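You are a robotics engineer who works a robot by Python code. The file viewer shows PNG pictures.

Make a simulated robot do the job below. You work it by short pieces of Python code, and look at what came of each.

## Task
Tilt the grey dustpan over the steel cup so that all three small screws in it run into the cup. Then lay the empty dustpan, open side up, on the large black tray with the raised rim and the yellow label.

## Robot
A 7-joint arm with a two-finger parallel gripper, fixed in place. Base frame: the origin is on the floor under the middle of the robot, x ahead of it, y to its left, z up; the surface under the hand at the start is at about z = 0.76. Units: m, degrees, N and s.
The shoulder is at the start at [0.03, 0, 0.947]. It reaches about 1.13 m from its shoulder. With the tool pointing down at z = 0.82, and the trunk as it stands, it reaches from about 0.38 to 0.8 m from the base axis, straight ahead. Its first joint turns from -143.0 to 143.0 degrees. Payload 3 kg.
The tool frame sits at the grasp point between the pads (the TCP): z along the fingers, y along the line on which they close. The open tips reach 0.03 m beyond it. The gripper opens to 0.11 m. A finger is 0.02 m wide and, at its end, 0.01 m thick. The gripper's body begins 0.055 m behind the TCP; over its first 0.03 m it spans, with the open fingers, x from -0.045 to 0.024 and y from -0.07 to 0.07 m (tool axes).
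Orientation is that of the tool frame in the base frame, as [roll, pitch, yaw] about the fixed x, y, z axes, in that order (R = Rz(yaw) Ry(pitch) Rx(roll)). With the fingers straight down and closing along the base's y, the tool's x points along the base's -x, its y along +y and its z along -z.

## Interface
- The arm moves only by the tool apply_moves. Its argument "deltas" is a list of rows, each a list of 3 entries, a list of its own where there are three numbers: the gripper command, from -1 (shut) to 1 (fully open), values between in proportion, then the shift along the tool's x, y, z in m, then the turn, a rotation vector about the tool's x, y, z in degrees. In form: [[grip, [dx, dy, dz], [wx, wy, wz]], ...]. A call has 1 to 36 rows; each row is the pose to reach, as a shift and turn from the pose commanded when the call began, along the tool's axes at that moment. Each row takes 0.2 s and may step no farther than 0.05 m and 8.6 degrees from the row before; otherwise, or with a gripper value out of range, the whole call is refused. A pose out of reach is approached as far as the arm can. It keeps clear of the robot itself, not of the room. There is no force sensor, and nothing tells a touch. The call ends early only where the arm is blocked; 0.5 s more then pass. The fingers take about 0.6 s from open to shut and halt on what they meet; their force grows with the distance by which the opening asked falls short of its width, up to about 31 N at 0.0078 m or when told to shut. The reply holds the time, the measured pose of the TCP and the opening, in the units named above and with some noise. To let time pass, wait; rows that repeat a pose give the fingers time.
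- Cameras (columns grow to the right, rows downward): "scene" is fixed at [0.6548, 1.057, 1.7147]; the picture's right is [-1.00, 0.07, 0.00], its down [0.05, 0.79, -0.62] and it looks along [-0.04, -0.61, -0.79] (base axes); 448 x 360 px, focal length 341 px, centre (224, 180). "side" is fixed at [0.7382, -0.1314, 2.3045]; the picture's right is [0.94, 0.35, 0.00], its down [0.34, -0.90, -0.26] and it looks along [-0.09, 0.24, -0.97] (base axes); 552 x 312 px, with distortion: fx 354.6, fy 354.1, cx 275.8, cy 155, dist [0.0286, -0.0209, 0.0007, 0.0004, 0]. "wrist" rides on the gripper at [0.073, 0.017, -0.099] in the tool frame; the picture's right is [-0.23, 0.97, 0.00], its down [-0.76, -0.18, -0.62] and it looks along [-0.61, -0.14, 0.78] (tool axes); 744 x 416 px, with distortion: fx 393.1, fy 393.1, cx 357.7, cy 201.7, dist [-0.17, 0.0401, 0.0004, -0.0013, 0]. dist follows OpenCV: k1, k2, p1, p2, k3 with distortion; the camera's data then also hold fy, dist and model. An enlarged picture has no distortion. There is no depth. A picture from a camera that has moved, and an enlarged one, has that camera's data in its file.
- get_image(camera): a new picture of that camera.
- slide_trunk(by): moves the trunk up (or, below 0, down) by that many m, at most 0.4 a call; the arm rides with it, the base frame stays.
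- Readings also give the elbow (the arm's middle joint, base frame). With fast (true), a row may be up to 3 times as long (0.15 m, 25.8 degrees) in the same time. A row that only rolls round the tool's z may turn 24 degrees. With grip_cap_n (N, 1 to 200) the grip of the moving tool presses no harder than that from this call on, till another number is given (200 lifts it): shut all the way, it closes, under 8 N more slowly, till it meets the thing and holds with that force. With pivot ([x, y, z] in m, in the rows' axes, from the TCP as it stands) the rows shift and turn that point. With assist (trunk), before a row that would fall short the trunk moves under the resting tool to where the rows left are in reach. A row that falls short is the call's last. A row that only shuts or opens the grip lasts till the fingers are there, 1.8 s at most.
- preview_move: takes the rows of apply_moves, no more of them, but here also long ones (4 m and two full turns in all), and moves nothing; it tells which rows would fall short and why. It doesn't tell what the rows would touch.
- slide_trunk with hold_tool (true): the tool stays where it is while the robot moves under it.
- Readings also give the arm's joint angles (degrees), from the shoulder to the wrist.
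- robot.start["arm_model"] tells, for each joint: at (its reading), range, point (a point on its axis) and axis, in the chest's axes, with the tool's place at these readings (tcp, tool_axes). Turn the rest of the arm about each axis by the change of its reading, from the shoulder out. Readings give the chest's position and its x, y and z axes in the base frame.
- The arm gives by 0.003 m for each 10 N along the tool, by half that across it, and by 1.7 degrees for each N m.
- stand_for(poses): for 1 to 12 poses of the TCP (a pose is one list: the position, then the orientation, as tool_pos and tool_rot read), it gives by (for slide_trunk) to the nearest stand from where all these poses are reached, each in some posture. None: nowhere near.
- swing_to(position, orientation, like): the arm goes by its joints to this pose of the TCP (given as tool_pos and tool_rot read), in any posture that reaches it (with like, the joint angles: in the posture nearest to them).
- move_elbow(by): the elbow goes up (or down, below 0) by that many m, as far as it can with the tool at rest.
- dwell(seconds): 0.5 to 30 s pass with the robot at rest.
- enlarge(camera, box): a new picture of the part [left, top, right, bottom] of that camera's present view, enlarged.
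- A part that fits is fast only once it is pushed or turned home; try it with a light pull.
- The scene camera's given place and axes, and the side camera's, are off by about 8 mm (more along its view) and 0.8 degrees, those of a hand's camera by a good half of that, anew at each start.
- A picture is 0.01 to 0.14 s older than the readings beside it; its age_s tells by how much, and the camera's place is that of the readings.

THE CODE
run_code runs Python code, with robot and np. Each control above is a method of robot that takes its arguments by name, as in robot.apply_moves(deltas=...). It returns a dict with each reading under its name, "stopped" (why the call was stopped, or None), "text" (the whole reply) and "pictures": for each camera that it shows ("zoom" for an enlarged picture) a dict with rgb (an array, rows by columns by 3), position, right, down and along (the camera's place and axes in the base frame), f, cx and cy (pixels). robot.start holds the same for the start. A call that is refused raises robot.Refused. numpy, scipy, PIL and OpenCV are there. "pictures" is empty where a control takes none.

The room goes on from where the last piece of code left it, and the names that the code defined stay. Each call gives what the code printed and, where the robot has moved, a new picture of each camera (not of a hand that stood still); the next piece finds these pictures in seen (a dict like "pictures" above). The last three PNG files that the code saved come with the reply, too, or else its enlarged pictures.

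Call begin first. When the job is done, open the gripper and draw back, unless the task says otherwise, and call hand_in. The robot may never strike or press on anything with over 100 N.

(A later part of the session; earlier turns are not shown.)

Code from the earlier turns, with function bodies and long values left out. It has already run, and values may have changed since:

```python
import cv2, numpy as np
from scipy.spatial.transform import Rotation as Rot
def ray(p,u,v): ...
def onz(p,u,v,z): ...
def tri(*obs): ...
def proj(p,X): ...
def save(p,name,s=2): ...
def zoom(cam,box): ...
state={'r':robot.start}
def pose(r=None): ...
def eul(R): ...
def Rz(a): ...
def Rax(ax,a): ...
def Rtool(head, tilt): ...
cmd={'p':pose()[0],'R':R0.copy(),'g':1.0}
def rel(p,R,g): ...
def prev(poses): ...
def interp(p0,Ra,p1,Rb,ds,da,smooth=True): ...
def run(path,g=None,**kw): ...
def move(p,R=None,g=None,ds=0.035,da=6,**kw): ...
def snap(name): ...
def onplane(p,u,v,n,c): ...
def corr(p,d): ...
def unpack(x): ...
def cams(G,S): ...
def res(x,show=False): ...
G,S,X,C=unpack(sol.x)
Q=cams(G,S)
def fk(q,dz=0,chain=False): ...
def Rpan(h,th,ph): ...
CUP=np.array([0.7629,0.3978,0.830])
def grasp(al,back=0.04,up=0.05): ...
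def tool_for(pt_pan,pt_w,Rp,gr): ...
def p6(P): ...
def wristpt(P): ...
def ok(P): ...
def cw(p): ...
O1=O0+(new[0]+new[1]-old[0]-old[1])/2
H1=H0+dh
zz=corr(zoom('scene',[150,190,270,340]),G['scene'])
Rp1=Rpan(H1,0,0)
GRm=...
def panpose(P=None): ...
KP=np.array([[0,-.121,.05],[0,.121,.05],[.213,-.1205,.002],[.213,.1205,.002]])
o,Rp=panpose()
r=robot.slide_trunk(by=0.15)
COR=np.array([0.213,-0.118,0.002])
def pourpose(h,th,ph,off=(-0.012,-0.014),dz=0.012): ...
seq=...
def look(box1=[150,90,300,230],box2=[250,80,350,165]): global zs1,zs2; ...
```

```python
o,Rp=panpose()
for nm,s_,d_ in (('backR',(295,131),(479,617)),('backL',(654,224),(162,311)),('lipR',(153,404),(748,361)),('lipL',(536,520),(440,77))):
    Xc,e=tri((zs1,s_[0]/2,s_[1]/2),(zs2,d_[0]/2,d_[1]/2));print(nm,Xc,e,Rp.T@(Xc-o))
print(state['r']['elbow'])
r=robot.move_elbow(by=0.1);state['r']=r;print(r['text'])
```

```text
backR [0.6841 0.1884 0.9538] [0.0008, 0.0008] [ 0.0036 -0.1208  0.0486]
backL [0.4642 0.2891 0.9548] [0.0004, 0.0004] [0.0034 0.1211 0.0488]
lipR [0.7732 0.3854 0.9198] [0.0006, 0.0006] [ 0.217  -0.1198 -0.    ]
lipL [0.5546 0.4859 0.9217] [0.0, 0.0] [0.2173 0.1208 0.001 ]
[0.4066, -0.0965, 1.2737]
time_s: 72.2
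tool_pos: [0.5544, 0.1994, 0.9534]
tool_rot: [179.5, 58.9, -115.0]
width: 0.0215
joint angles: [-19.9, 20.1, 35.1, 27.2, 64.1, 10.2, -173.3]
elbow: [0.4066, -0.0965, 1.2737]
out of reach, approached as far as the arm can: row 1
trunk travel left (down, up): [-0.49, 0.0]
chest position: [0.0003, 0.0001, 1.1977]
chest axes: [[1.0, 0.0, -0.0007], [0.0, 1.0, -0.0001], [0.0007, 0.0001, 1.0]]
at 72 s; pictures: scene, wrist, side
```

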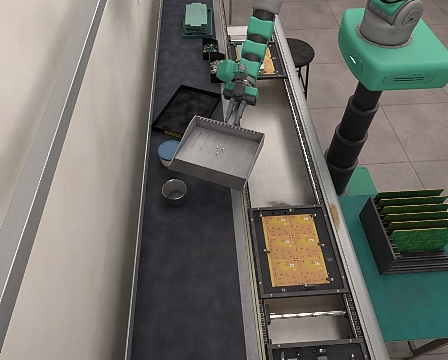

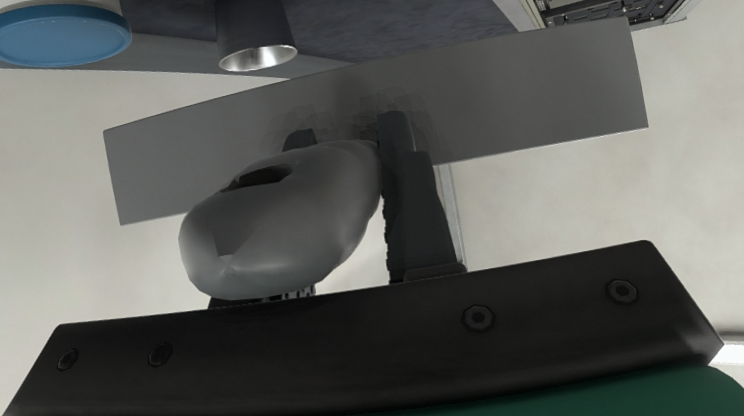

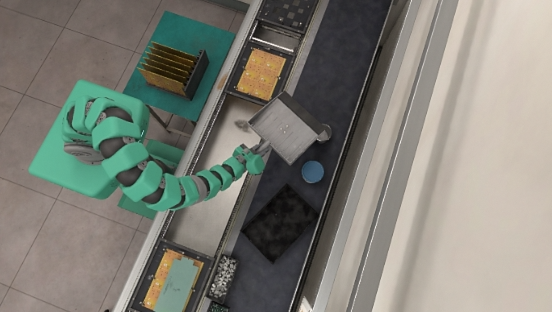

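```python
COR=np.array([0.216,-0.118,0.001])
cur=dict(h=65,th=-4,ph=0,of=-0.012,ol=-0.014,dz=0.09)
def PP(d): return pourpose(d['h'],d['th'],d['ph'],(d['of'],d['ol']),d['dz'])
def pour(secs,check=True,**kw):
    global cur
    new=dict(cur);new.update(kw)
    n=int(round(secs/0.2));path=[]
    for i in range(1,n+1):
        s=i/n;s=0.5*s+0.5*s*s*(3-2*s)
        path.append(PP({k:cur[k]+(new[k]-cur[k])*s for k in cur}))
    if check:
        t=prev(path[::max(1,int(np.ceil(n/35)))]+[path[-1]])
        if 'every row' not in t: print(t);return False
    okk=run(path)
    if okk: cur=new
    o,Rp=panpose();print('corner-cup',o+Rp@COR-CUP,cur)
    return okk
pour(5,ph=18,dz=0.06) and look()
```

```text
77.6 [0.571, 0.1864, 0.9566] [147.3, 54.8, -141.3] 0.0215 [-10.3, 22.1, 20.1, 24.8, 64.8, 16.6, -142.4] err [0.0001 0.0011 0.0004] 0.16
corner-cup [ 0.0076 -0.0155  0.0605] {'h': 65, 'th': -4, 'ph': 18, 'of': -0.012, 'ol': -0.014, 'dz': 0.06}
scene [[284.0, 157.0], [623.0, 153.0], [163.0, 425.0], [523.0, 451.0]]
side [[488.0, 658.0], [176.0, 330.0], [735.0, 388.0], [445.0, 71.0]]
at 78 s; pictures: scene, wrist, side, a.png, b.png
```

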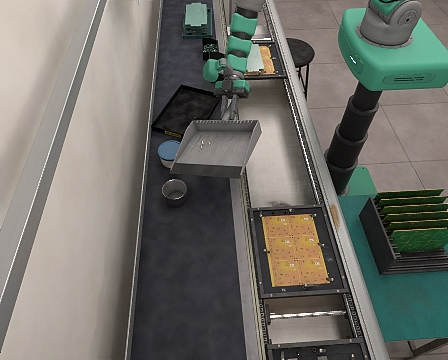

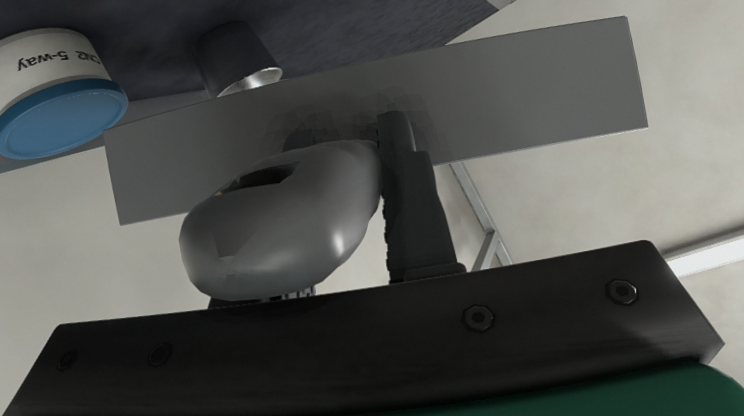

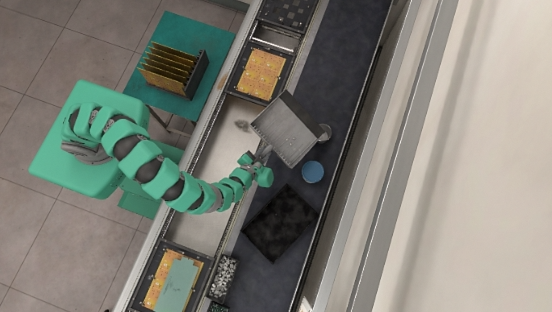

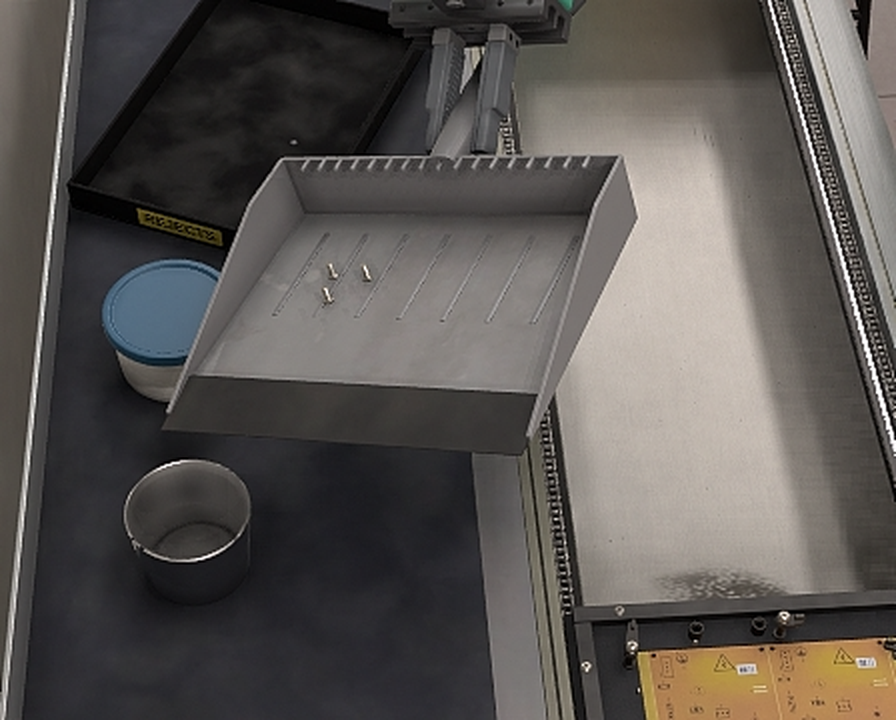

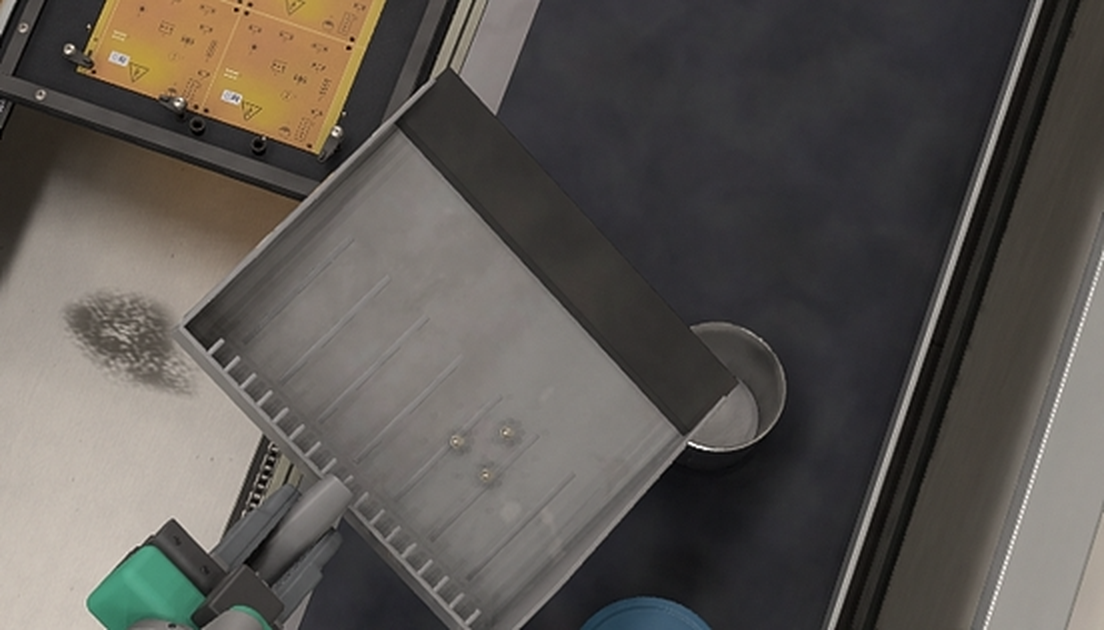

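```python
pour(3,ph=24,th=-2,dz=0.04)
robot.dwell(seconds=1.0)
look([150,100,270,225],[260,85,350,175])
```

```text
80.8 [0.5812, 0.1821, 0.9547] [140.5, 49.9, -146.3] 0.0215 [-7.9, 22.7, 15.8, 23.5, 64.3, 18.1, -130.7] err [ 0.0009 -0.0011 -0.0004] 0.27
corner-cup [ 0.0079 -0.0179  0.0385] {'h': 65, 'th': -2, 'ph': 24, 'of': -0.012, 'ol': -0.014, 'dz': 0.04}
scene [[343.0, 134.0], [704.0, 97.0], [220.0, 441.0], [599.0, 440.0]]
side [[463.0, 601.0], [182.0, 289.0], [685.0, 347.0], [429.0, 43.0]]
at 82 s; pictures: scene, wrist, side, a.png, b.png
```

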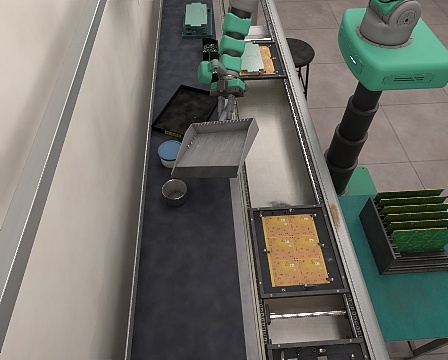

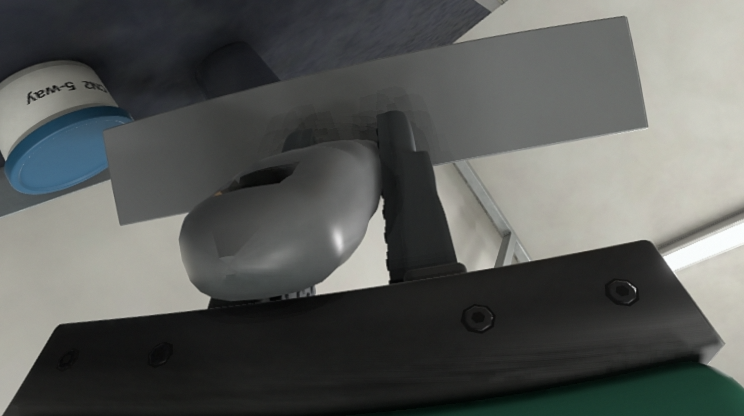

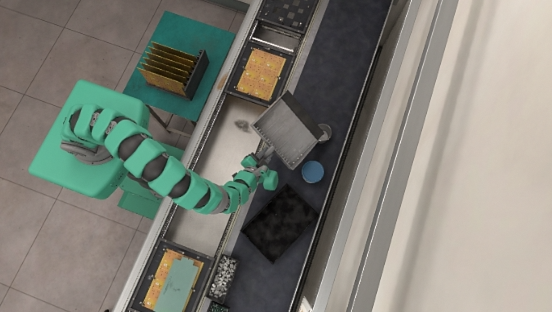

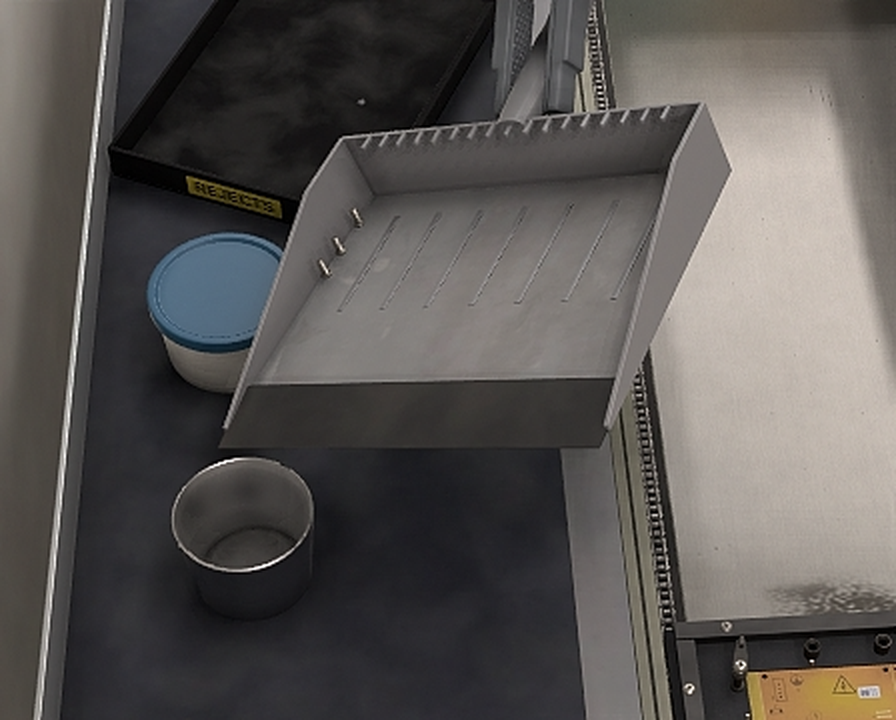

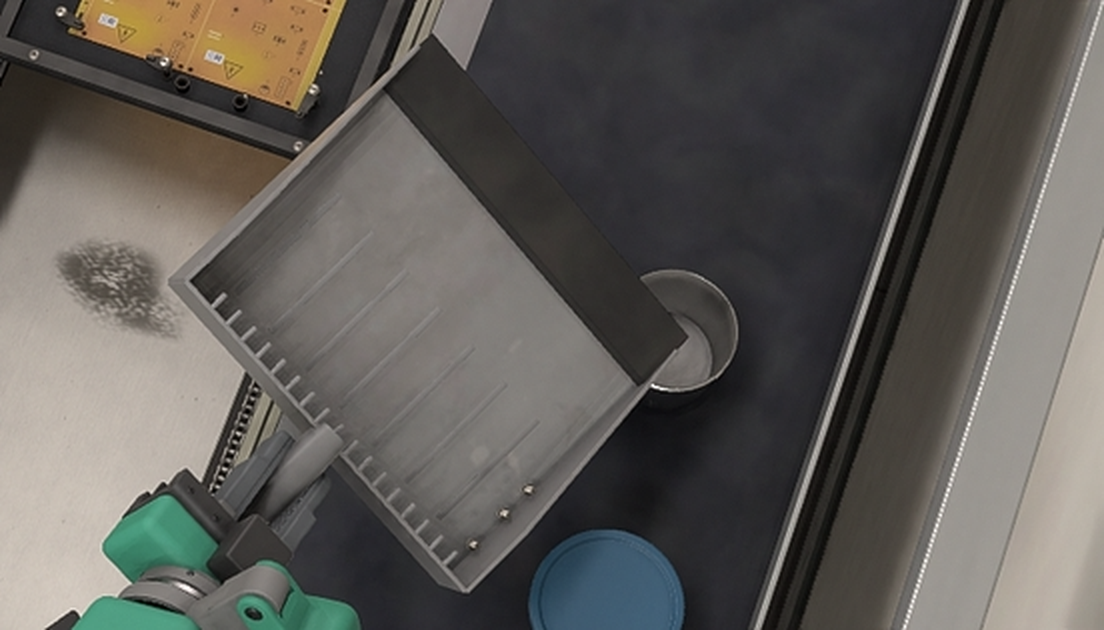

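```python
pour(4,ph=17,th=9,dz=0.012,of=-0.002,ol=-0.004)
look([150,125,240,215],[285,100,345,165])
print(proj(zs1,CUP)*2,proj(zs2,CUP)*2)
```

```text
86.2 [0.5741, 0.2183, 0.9639] [156.7, 43.1, -133.9] 0.0215 [-13.8, 20.0, 15.1, 25.3, 66.5, 12.3, -130.1] err [ 0.0003 -0.0002  0.0003] 0.23
corner-cup [ 0.0025 -0.0032  0.012 ] {'h': 65, 'th': 9, 'ph': 17, 'of': -0.002, 'ol': -0.004, 'dz': 0.012}
scene [[433.0, 1.0], [958.0, 37.0], [271.0, 479.0], [807.0, 571.0]]
side [[344.0, 614.0], [-37.0, 162.0], [630.0, 320.0], [285.0, -101.0]]
[[283.7844 511.4574]] [[623.4068 311.9494]]
at 86 s; pictures: scene, wrist, side, a.png, b.png
```

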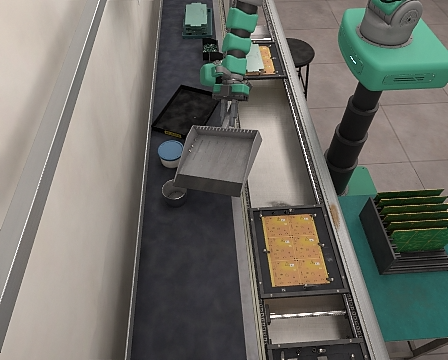

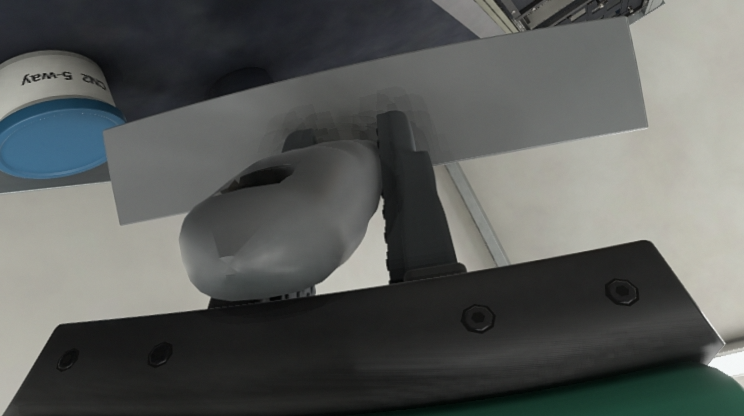

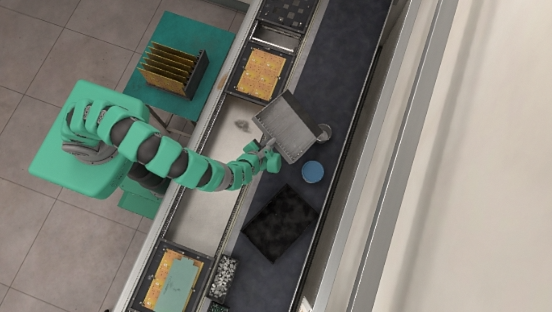

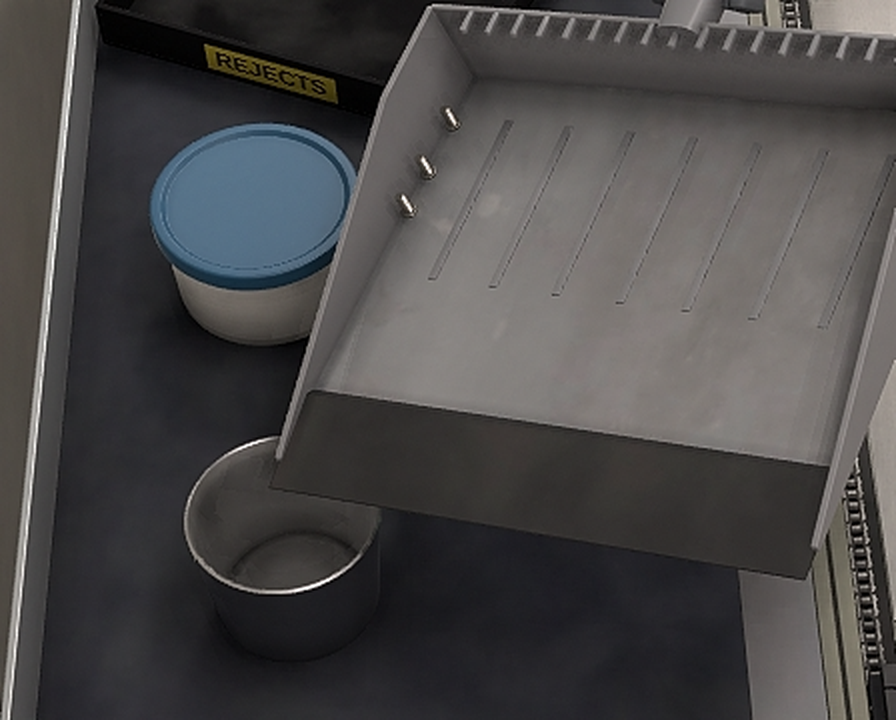

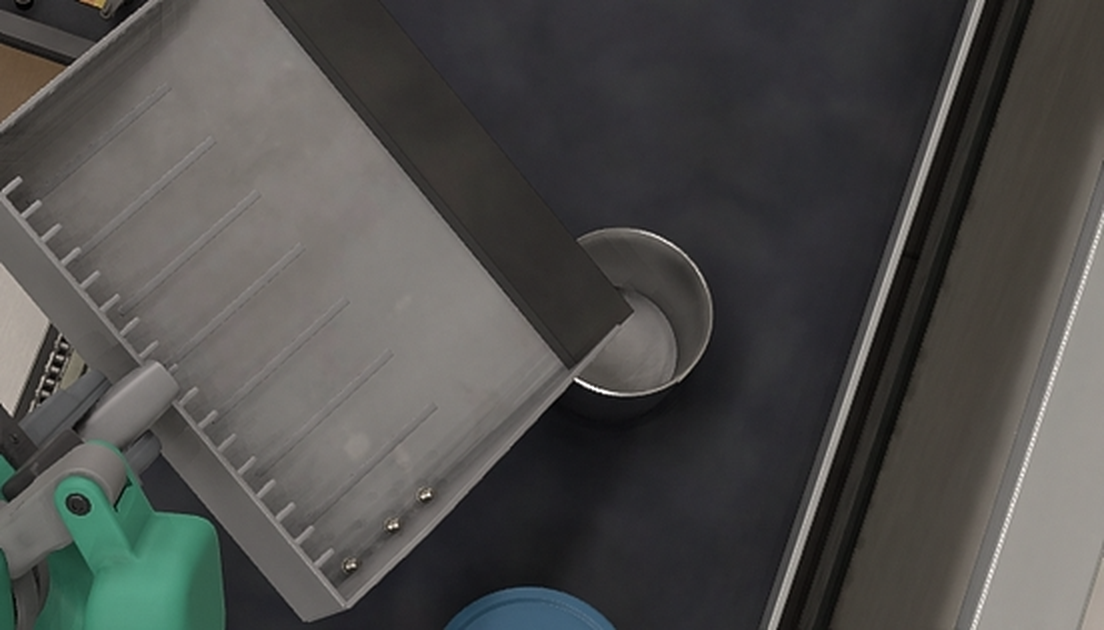

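```python
pour(7,ph=13,th=21,dz=0.008,of=0.0,ol=-0.004)
robot.dwell(seconds=1.0)
look([150,125,240,215],[285,100,345,165])
```

```text
93.6 [0.5836, 0.2483, 1.0013] [165.5, 32.6, -127.5] 0.0215 [-13.1, 17.7, 3.5, 25.0, 66.4, 10.6, -109.1] err [0.0022 0.0003 0.001 ] 0.16
corner-cup [ 0.0054 -0.0011  0.0088] {'h': 65, 'th': 21, 'ph': 13, 'of': 0.0, 'ol': -0.004, 'dz': 0.008}
scene [[405.0, -29.0], [951.0, 61.0], [265.0, 488.0], [800.0, 632.0]]
side [[388.0, 547.0], [9.0, 79.0], [637.0, 319.0], [298.0, -101.0]]
at 95 s; pictures: scene, wrist, side, a.png, b.png
```

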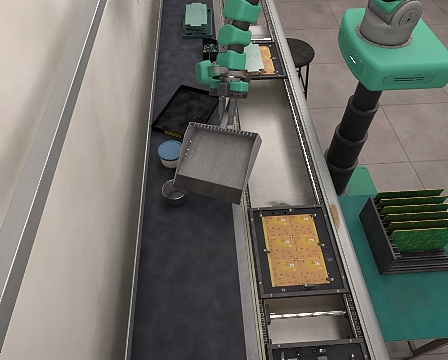

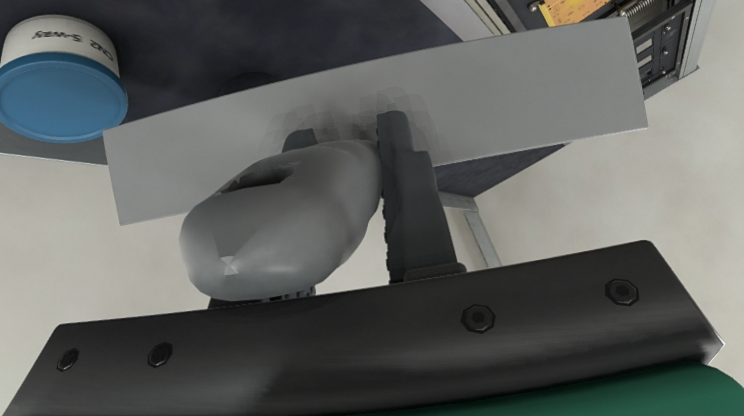

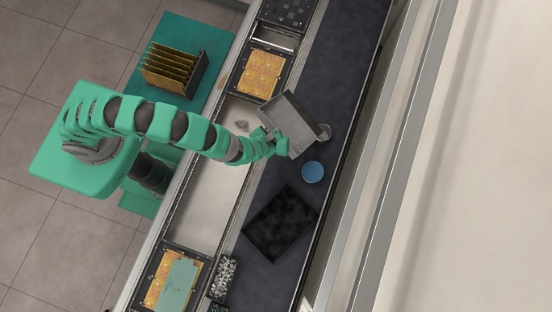

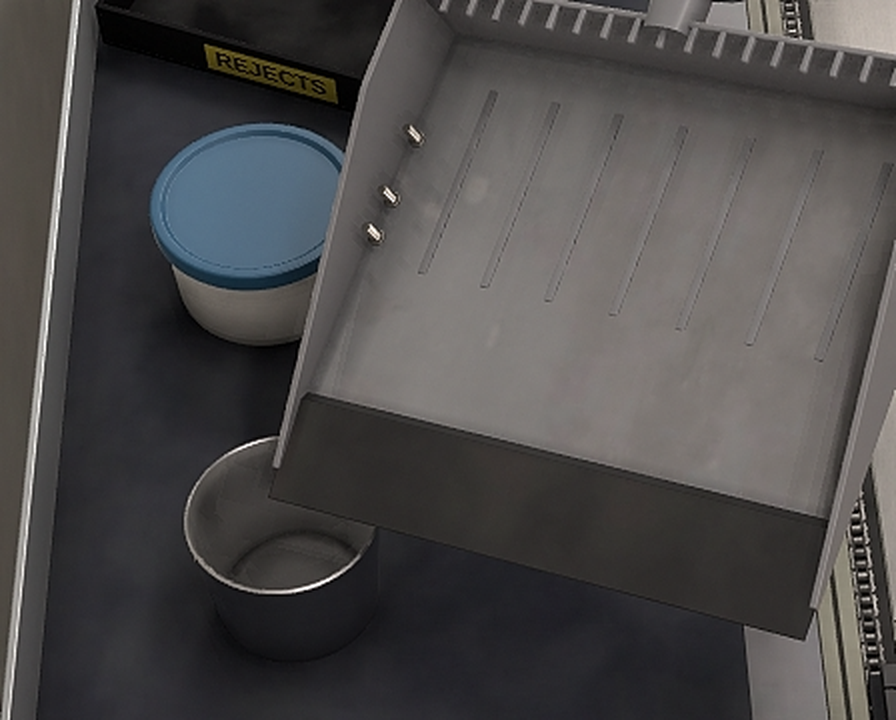

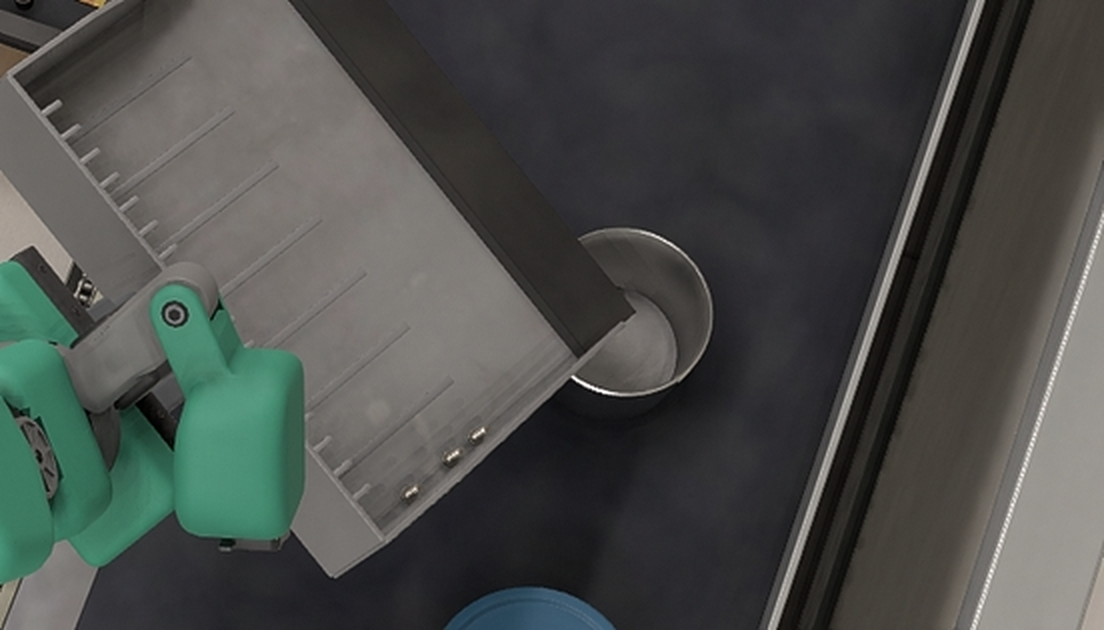

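```python
pour(7,ph=13,th=29,dz=0.007,of=-0.002,ol=-0.004)
robot.dwell(seconds=1.0)
look([150,135,230,215],[285,100,345,165])
```

```text
101.8 [0.593, 0.2688, 1.0277] [167.2, 25.0, -126.7] 0.0215 [-7.7, 17.0, -8.1, 22.6, 61.6, 13.1, -84.6] err [0.002  0.0003 0.0004] 0.27
corner-cup [ 0.0044 -0.0021  0.0078] {'h': 65, 'th': 29, 'ph': 13, 'of': -0.002, 'ol': -0.004, 'dz': 0.007}
scene [[420.0, -140.0], [1042.0, -19.0], [289.0, 458.0], [884.0, 640.0]]
side [[421.0, 504.0], [49.0, 21.0], [635.0, 320.0], [306.0, -107.0]]
at 103 s; pictures: scene, wrist, side, a.png, b.png
```

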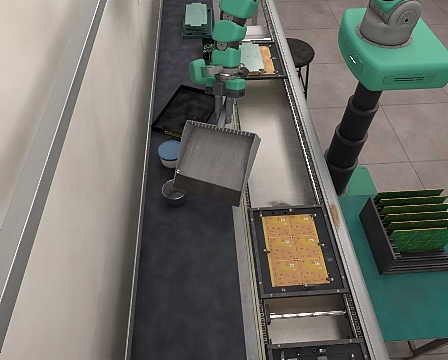

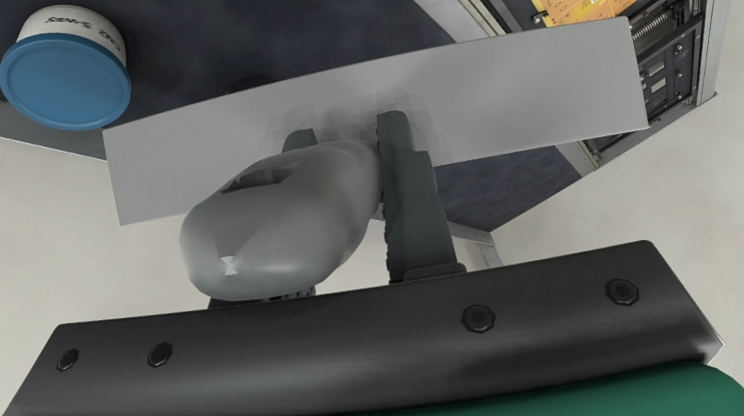

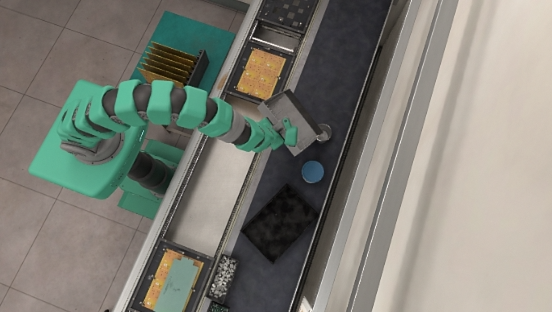

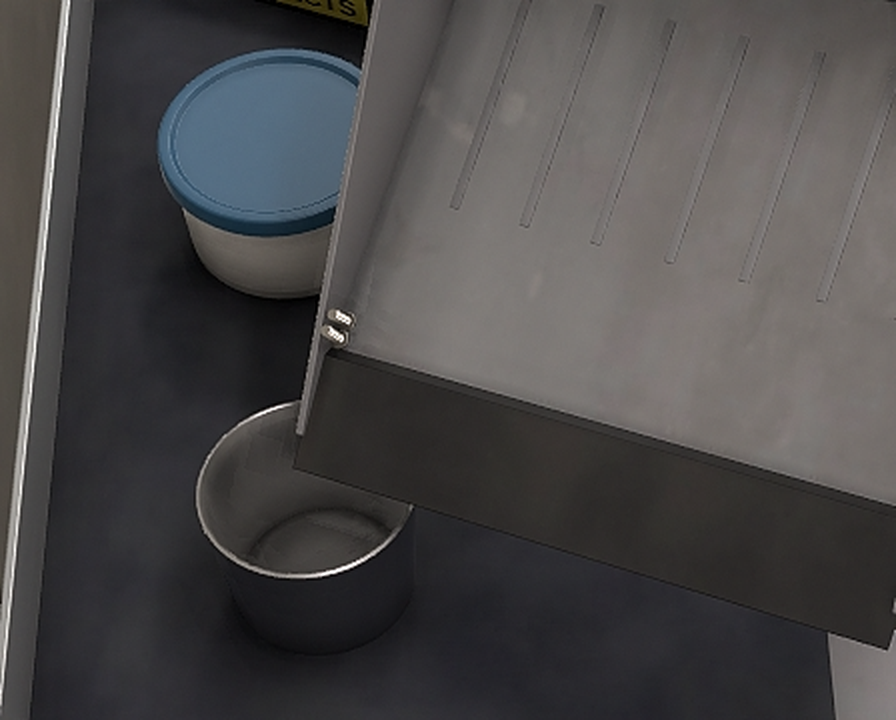

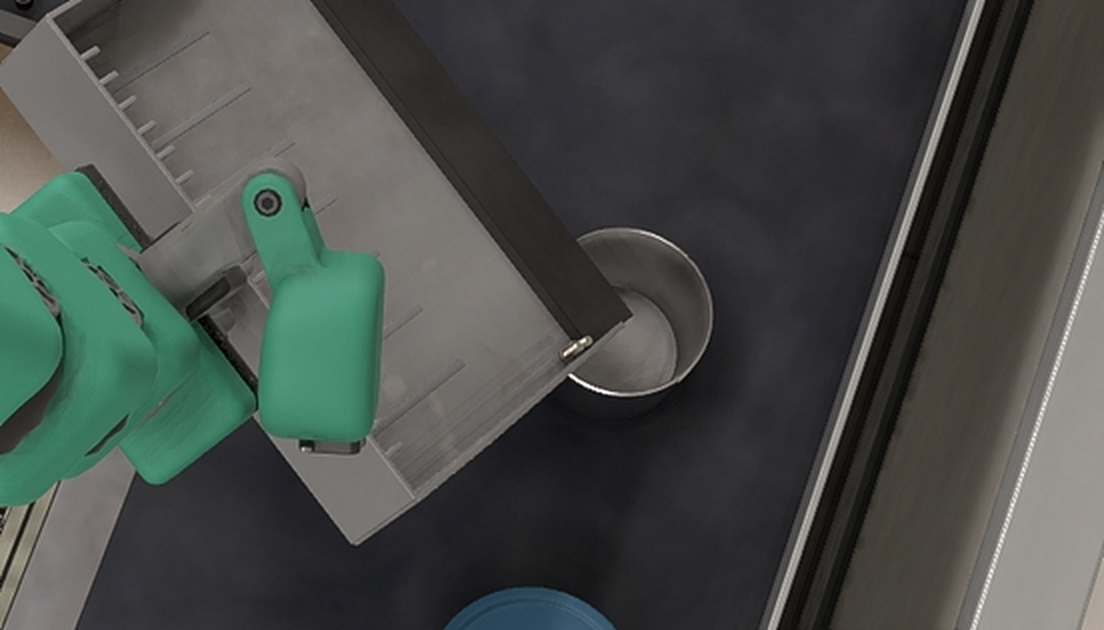

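```python
pour(7,ph=10,th=44,dz=0.006,of=-0.006,ol=-0.005)
robot.dwell(seconds=1.0)
look([150,160,205,215],[305,117,340,147])
```

```text
110.3 [0.6092, 0.3125, 1.0645] [172.3, 10.6, -123.3] 0.0215 [1.8, 18.2, -20.4, 14.5, 39.6, 19.8, -43.2] err [ 0.0005 -0.0005  0.0001] 0.35
corner-cup [ 0.0016 -0.0067  0.006 ] {'h': 65, 'th': 44, 'ph': 10, 'of': -0.006, 'ol': -0.005, 'dz': 0.006}
scene [[496.0, -542.0], [1444.0, -288.0], [392.0, 329.0], [1258.0, 645.0]]
side [[264.0, 527.0], [-556.0, -524.0], [556.0, 353.0], [-159.0, -557.0]]
at 111 s; pictures: scene, wrist, side, a.png, b.png
```

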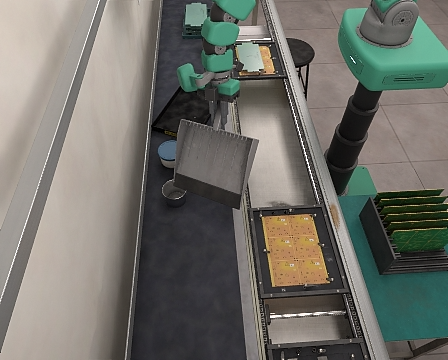

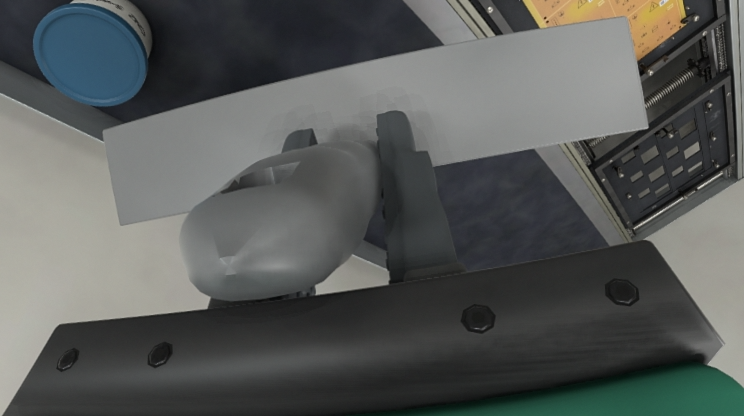

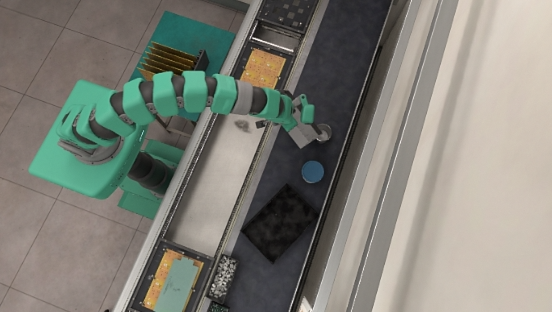

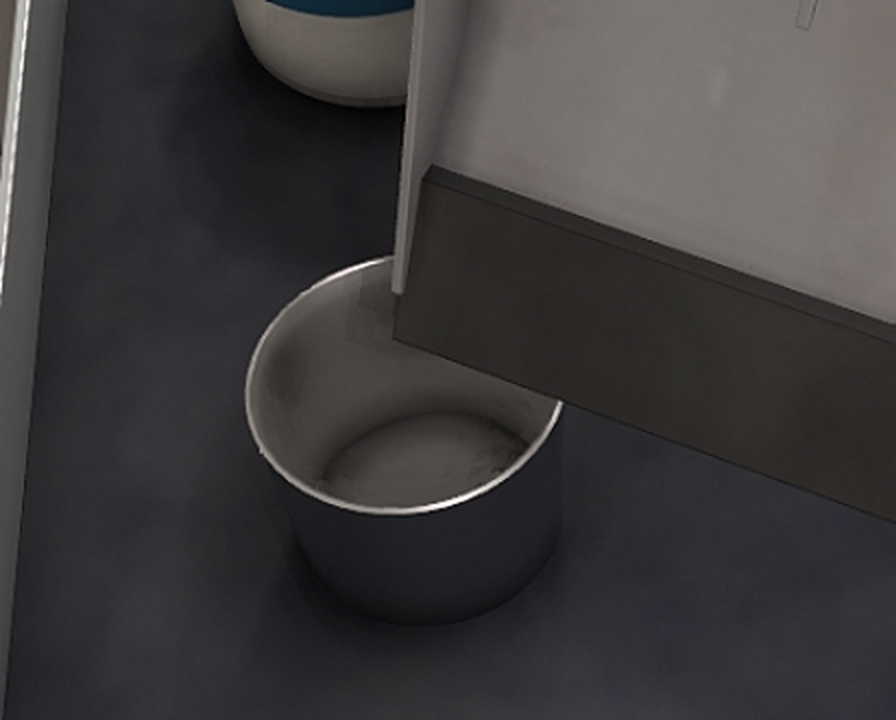

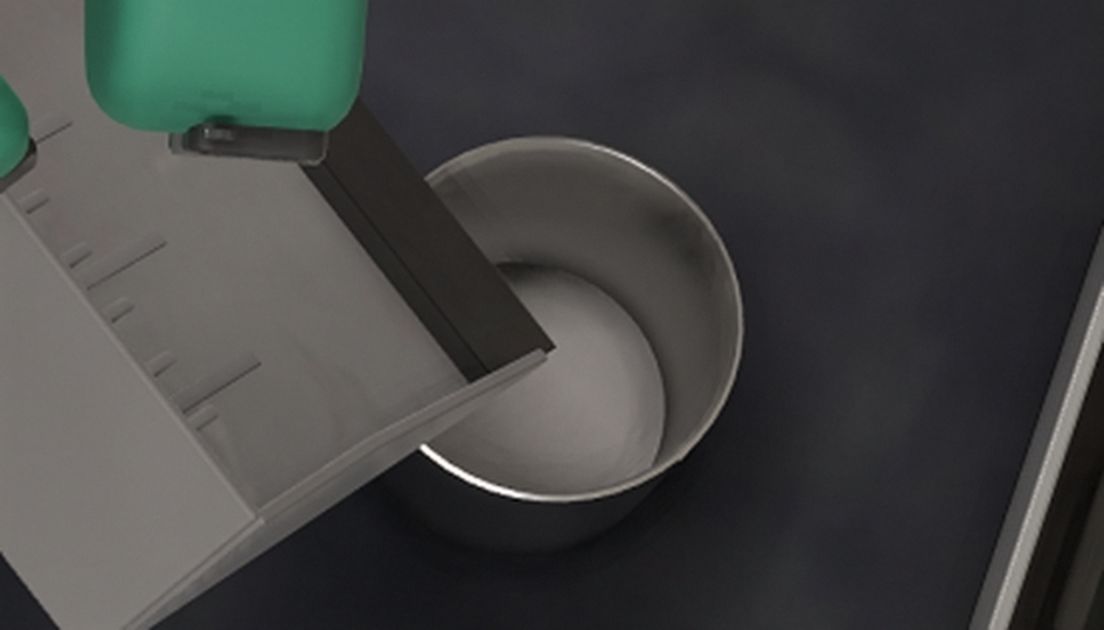

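```python
save(zoom('scene',[165,110,265,215]),'c.png',2)
pour(2,dz=0.04)
pour(5,th=10,ph=0,dz=0.07,of=-0.07,ol=0.0)
look([130,140,240,250],[305,117,340,147])
```

```text
113.5 [0.6104, 0.3124, 1.0985] [172.4, 10.6, -123.3] 0.0215 [1.5, 17.2, -19.9, 14.2, 39.5, 21.1, -42.4] err [ 0.0017 -0.0006  0.0001] 0.26
corner-cup [ 0.0032 -0.007   0.0401] {'h': 65, 'th': 44, 'ph': 10, 'of': -0.006, 'ol': -0.005, 'dz': 0.04}
118.8 [0.5222, 0.1633, 0.9942] [179.8, 44.6, -115.0] 0.0215 [-10.9, 15.3, 32.9, 30.9, 37.4, 1.6, -144.3] err [ 0.0002 -0.0004  0.0006] 0.42
corner-cup [-0.0301 -0.064   0.0688] {'h': 65, 'th': 10, 'ph': 0, 'of': -0.07, 'ol': 0.0, 'dz': 0.07}
scene [[578.0, -265.0], [1035.0, -149.0], [425.0, 122.0], [893.0, 263.0]]
side [[-370.0, 1076.0], [-1289.0, 175.0], [347.0, 465.0], [-515.0, -344.0]]
at 119 s; pictures: scene, wrist, side, c.png, a.png, b.png
```

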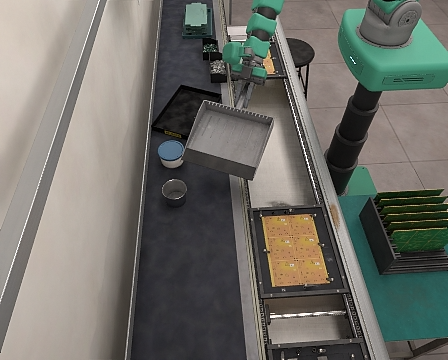

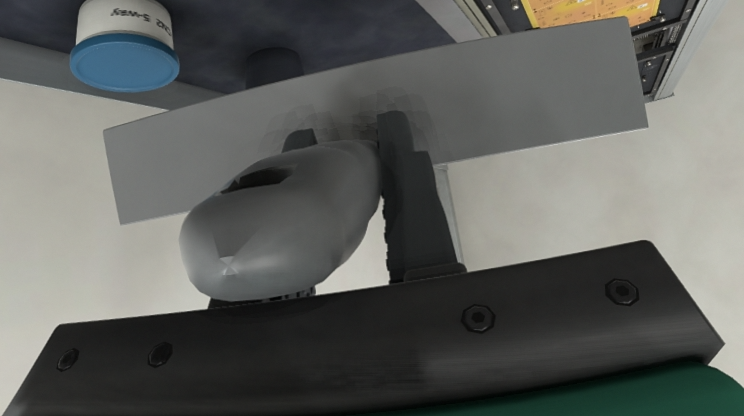

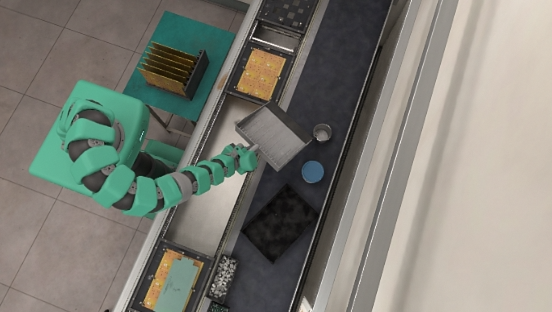

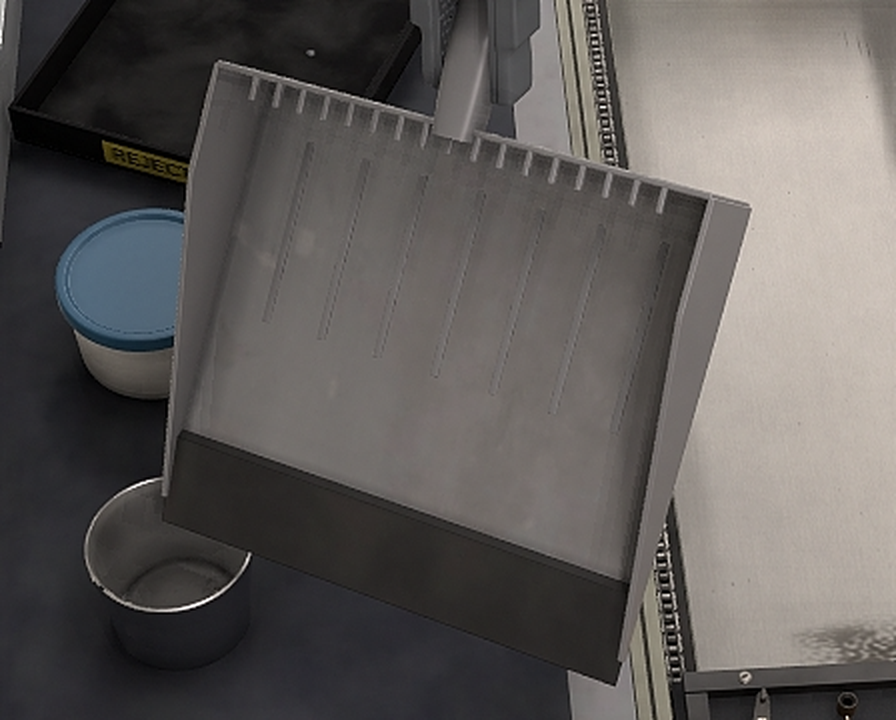

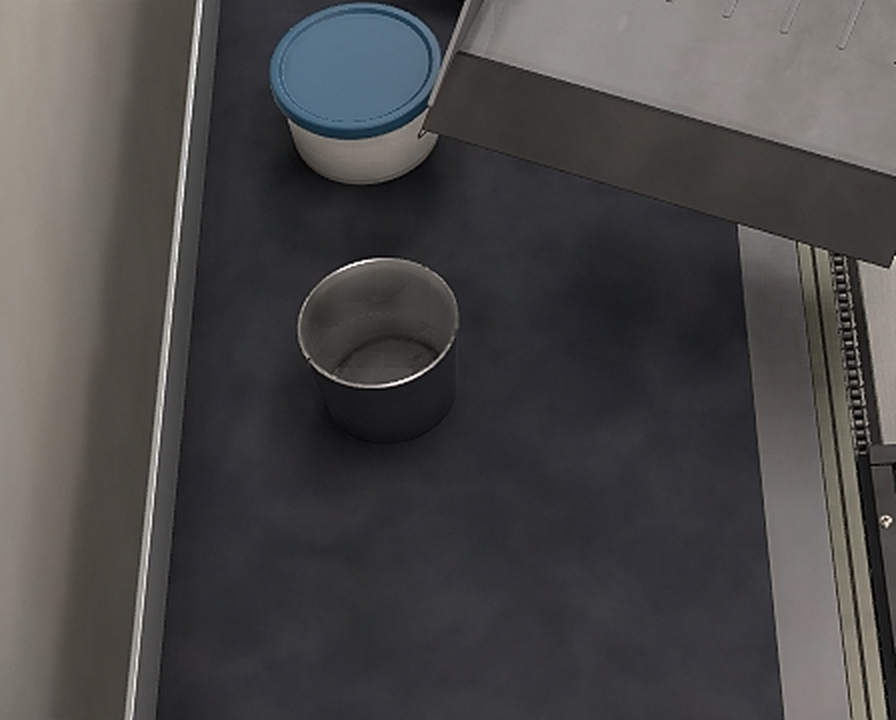

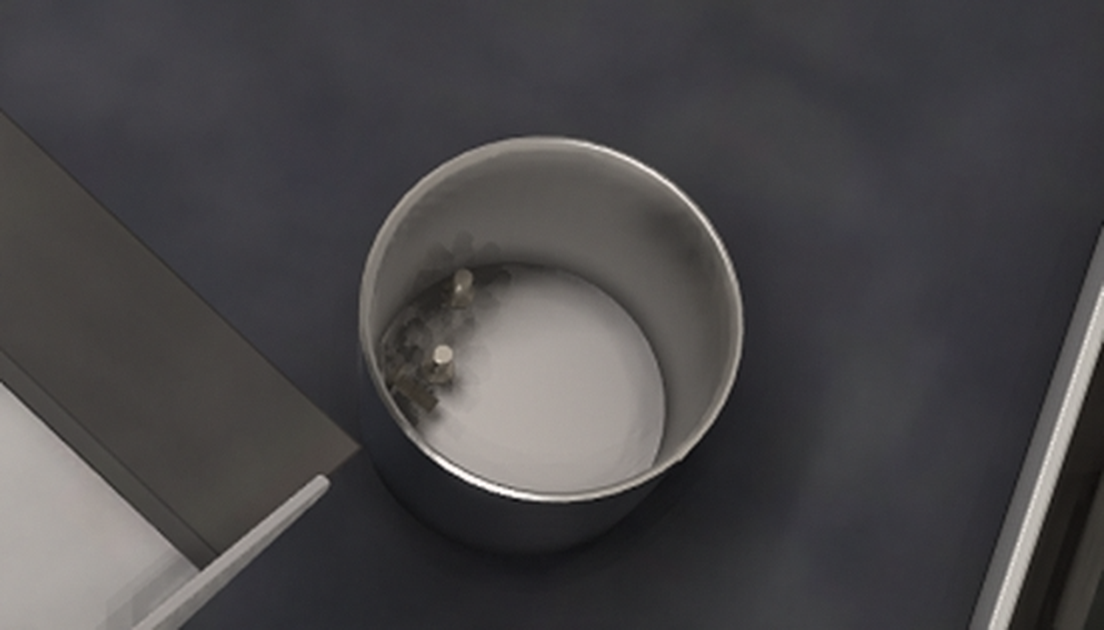

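```python
from scipy.spatial import ConvexHull
TC=np.array([X[k][:2] for k in('T0','T1','T2','T3')]);tc=TC.mean(0);print(tc)
rim=np.concatenate([np.linspace(TC[i],TC[(i+1)%4],120) for i in range(4)]);rim=tc+(rim-tc)*0.98
def margin(h,o2):
    R2=Rz(h)[:2,:2];L=(rim-o2)@R2
    m=(L[:,0]>0.005)&(L[:,0]<0.17)&(abs(L[:,1])<0.116)
    try: Hh=ConvexHull(L[m])
    except: return -1,0
    mg=min(-(Hh.equations@np.array([cx,0,1])).max() for cx in(0.04,0.09))
    return mg,max((o2+R2@np.array([0.216,s]))[0] for s in(-.121,.121))
for h in(-10,0,10,20,30,40):
    for d in(0.09,0.10,0.11):
        o2=tc-Rz(h)[:2,:2]@[d,0]
        P=tool_for(np.zeros(3),np.r_[o2,0.796],Rpan(h,0,0),GRm)
        print(h,d,np.round(margin(h,o2),3),P[0],ok(P) if d==0.10 else '')
print('pcb corner',tri((Q['v3'],1081/2,136/2),(Q['z1'],384,222),(Q['z3'],168,64)))
print('pallet screw',tri((Q['v3'],1023/2,146/2),(Q['z1'],354,245)))
```

```text
[ 0.7227 -0.0282]
-10 0.09 [-0.007  0.868] [ 0.5944 -0.0042  0.8468] 
-10 0.1 [0.012 0.858] [ 0.5846 -0.0024  0.8468] 0.0
-10 0.11 [-0.06   0.848] [ 0.5747 -0.0007  0.8468] 
0 0.09 [0.034 0.849] [ 0.5922 -0.0268  0.8468] 
0 0.1 [0.028 0.839] [ 0.5822 -0.0268  0.8468] 0.0
0 0.11 [0.026 0.829] [ 0.5722 -0.0268  0.8468] 
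10 0.09 [0.034 0.868] [ 0.5939 -0.0495  0.8468] 
10 0.1 [0.034 0.858] [ 0.5841 -0.0512  0.8468] 0.0
10 0.11 [0.035 0.848] [ 0.5742 -0.053   0.8468] 
20 0.09 [0.035 0.882] [ 0.5996 -0.0715  0.8468] 
20 0.1 [0.034 0.873] [ 0.5902 -0.075   0.8468] 0.0
20 0.11 [0.034 0.864] [ 0.5808 -0.0784  0.8468] 
30 0.09 [0.035 0.892] [ 0.609  -0.0923  0.8468] 
30 0.1 [0.034 0.884] [ 0.6003 -0.0973  0.8468] 0.0
30 0.11 [0.034 0.875] [ 0.5916 -0.1023  0.8468] 
40 0.09 [0.013 0.897] [ 0.6218 -0.111   0.8468] 
40 0.1 [0.01  0.889] [ 0.6141 -0.1175  0.8468] 0.0
40 0.11 [0.035 0.882] [ 0.6065 -0.1239  0.8468] 
pcb corner (array([0.4817, 0.7139, 0.7636]), [0.0009, 0.0012, 0.002])
pallet screw (array([0.5126, 0.7306, 0.7487]), [0.0052, 0.0052])
at 119 s; pictures: scene, wrist, side
```

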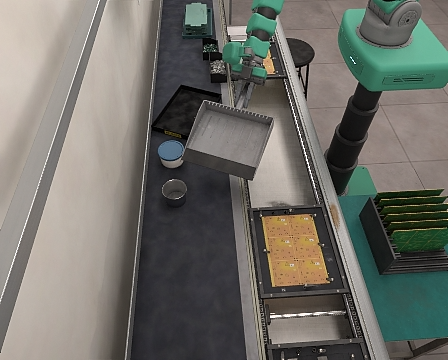

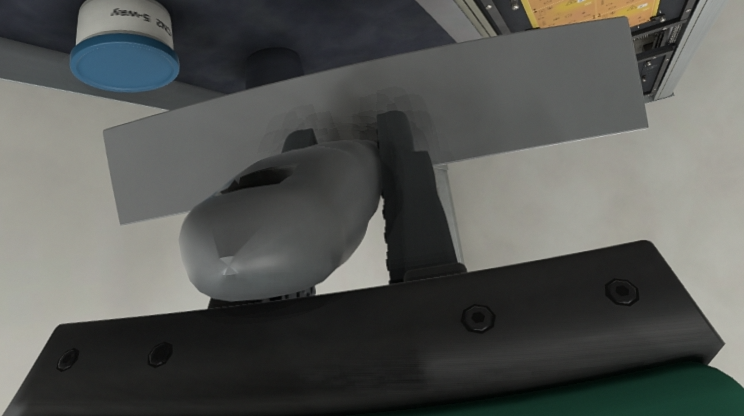

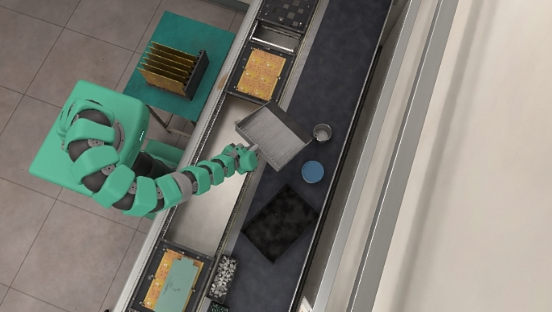

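```python
O2=np.r_[tc-[0.092,0.001],0.796]
def place(dz,dx=0): return tool_for(np.zeros(3),O2+[dx,0,dz],Rpan(0,0,0),GRm)
path=interp(cmd['p'],cmd['R'],*place(0.11,-0.02),0.03,4)
print(len(path),prev(path[::2]+[path[-1],place(0.05),place(0.0)]))
mx=[]
for P in path:
    o,Rp=panpose(P);K=o+np.r_[KP,[[0,-.121,0],[0,.121,0]]]@Rp.T;mx.append((K[:,0].max(),K[:,2].min()))
print(np.max(mx,0),np.min(mx,0))
```

```text
25 would fall short: row 3, 4, 5, 6, 7, 8, 9, 10, 11, 12, 13, 14, 15, 16 (row 3: joint 3, 7 at its end (1 is at the shoulder); short by 0.005 m and 2.0 degrees; another posture of the arm reaches the last pose; with assist the robot looks for a place from which the rows are in reach)
[0.8338 0.907 ] [0.7356 0.9002]
at 119 s; pictures: scene, wrist, side
```

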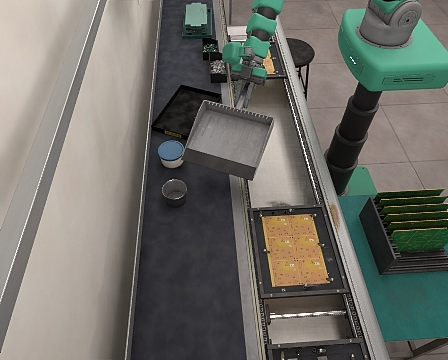

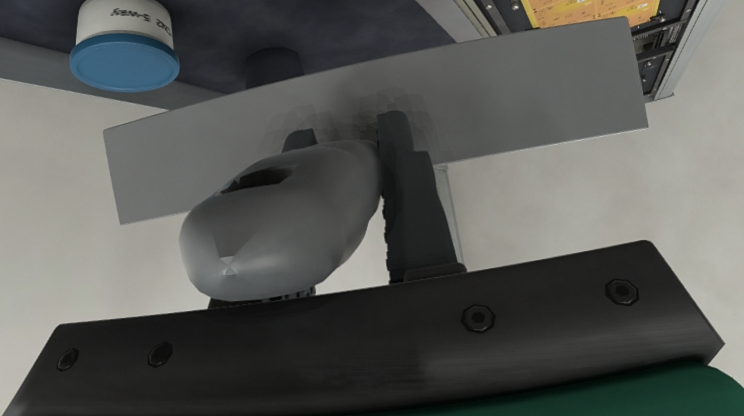

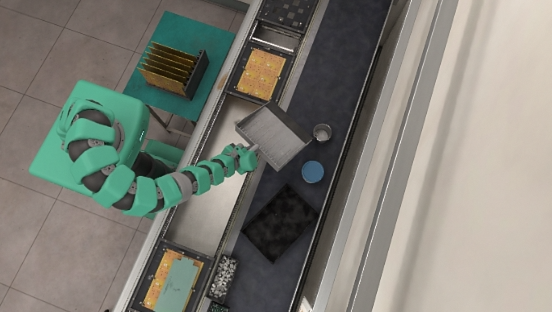

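```python
def TP(p,h,th): return np.array(p,float),Rpan(h,th,0)@GRm[1]
W1=TP([0.58,0.17,1.11],55,35);W2=TP([0.59,-0.02,1.11],0,35)
def chk(path):
    t=prev(path[::max(1,int(np.ceil(len(path)/35)))]+[path[-1]])
    mx=[]
    for P in path:
        o,Rp=panpose(P);K=o+np.r_[KP,[[0,-.121,0],[0,.121,0]]]@Rp.T;mx.append((K[:,0].max(),K[:,2].min()))
    print(t,'xmax',np.max(mx,0)[0],'zmin',np.min(mx,0)[1]);return 'every row' in t
pa=interp(cmd['p'],cmd['R'],*W1,0.03,4);pb=interp(*W1,*W2,0.03,4);pc=interp(*W2,*place(0.08,-0.005),0.03,4)
if chk(pa) and run(pa):
    if chk(pb) and run(pb): chk(pc+[place(0)])
```

```text
every row is in reach xmax 0.7829209880677716 zmin 0.9016709688586149
121.5 [0.5805, 0.1701, 1.1102] [179.6, 19.9, -125.0] 0.0215 [-0.5, 11.2, -13.7, 25.5, 60.4, 13.4, -82.9] err [0.0005 0.0001 0.0002] 0.34
every row is in reach xmax 0.8010474205762499 zmin 0.9246127136857877
125.9 [0.5913, -0.0181, 1.1093] [179.8, 19.9, -179.7] 0.0215 [13.4, 9.5, -18.3, 27.7, 67.9, 10.1, -47.7] err [ 0.0013  0.0019 -0.0007] 0.39
every row is in reach xmax 0.8436972810762153 zmin 0.796
at 126 s; pictures: scene, wrist, side
```

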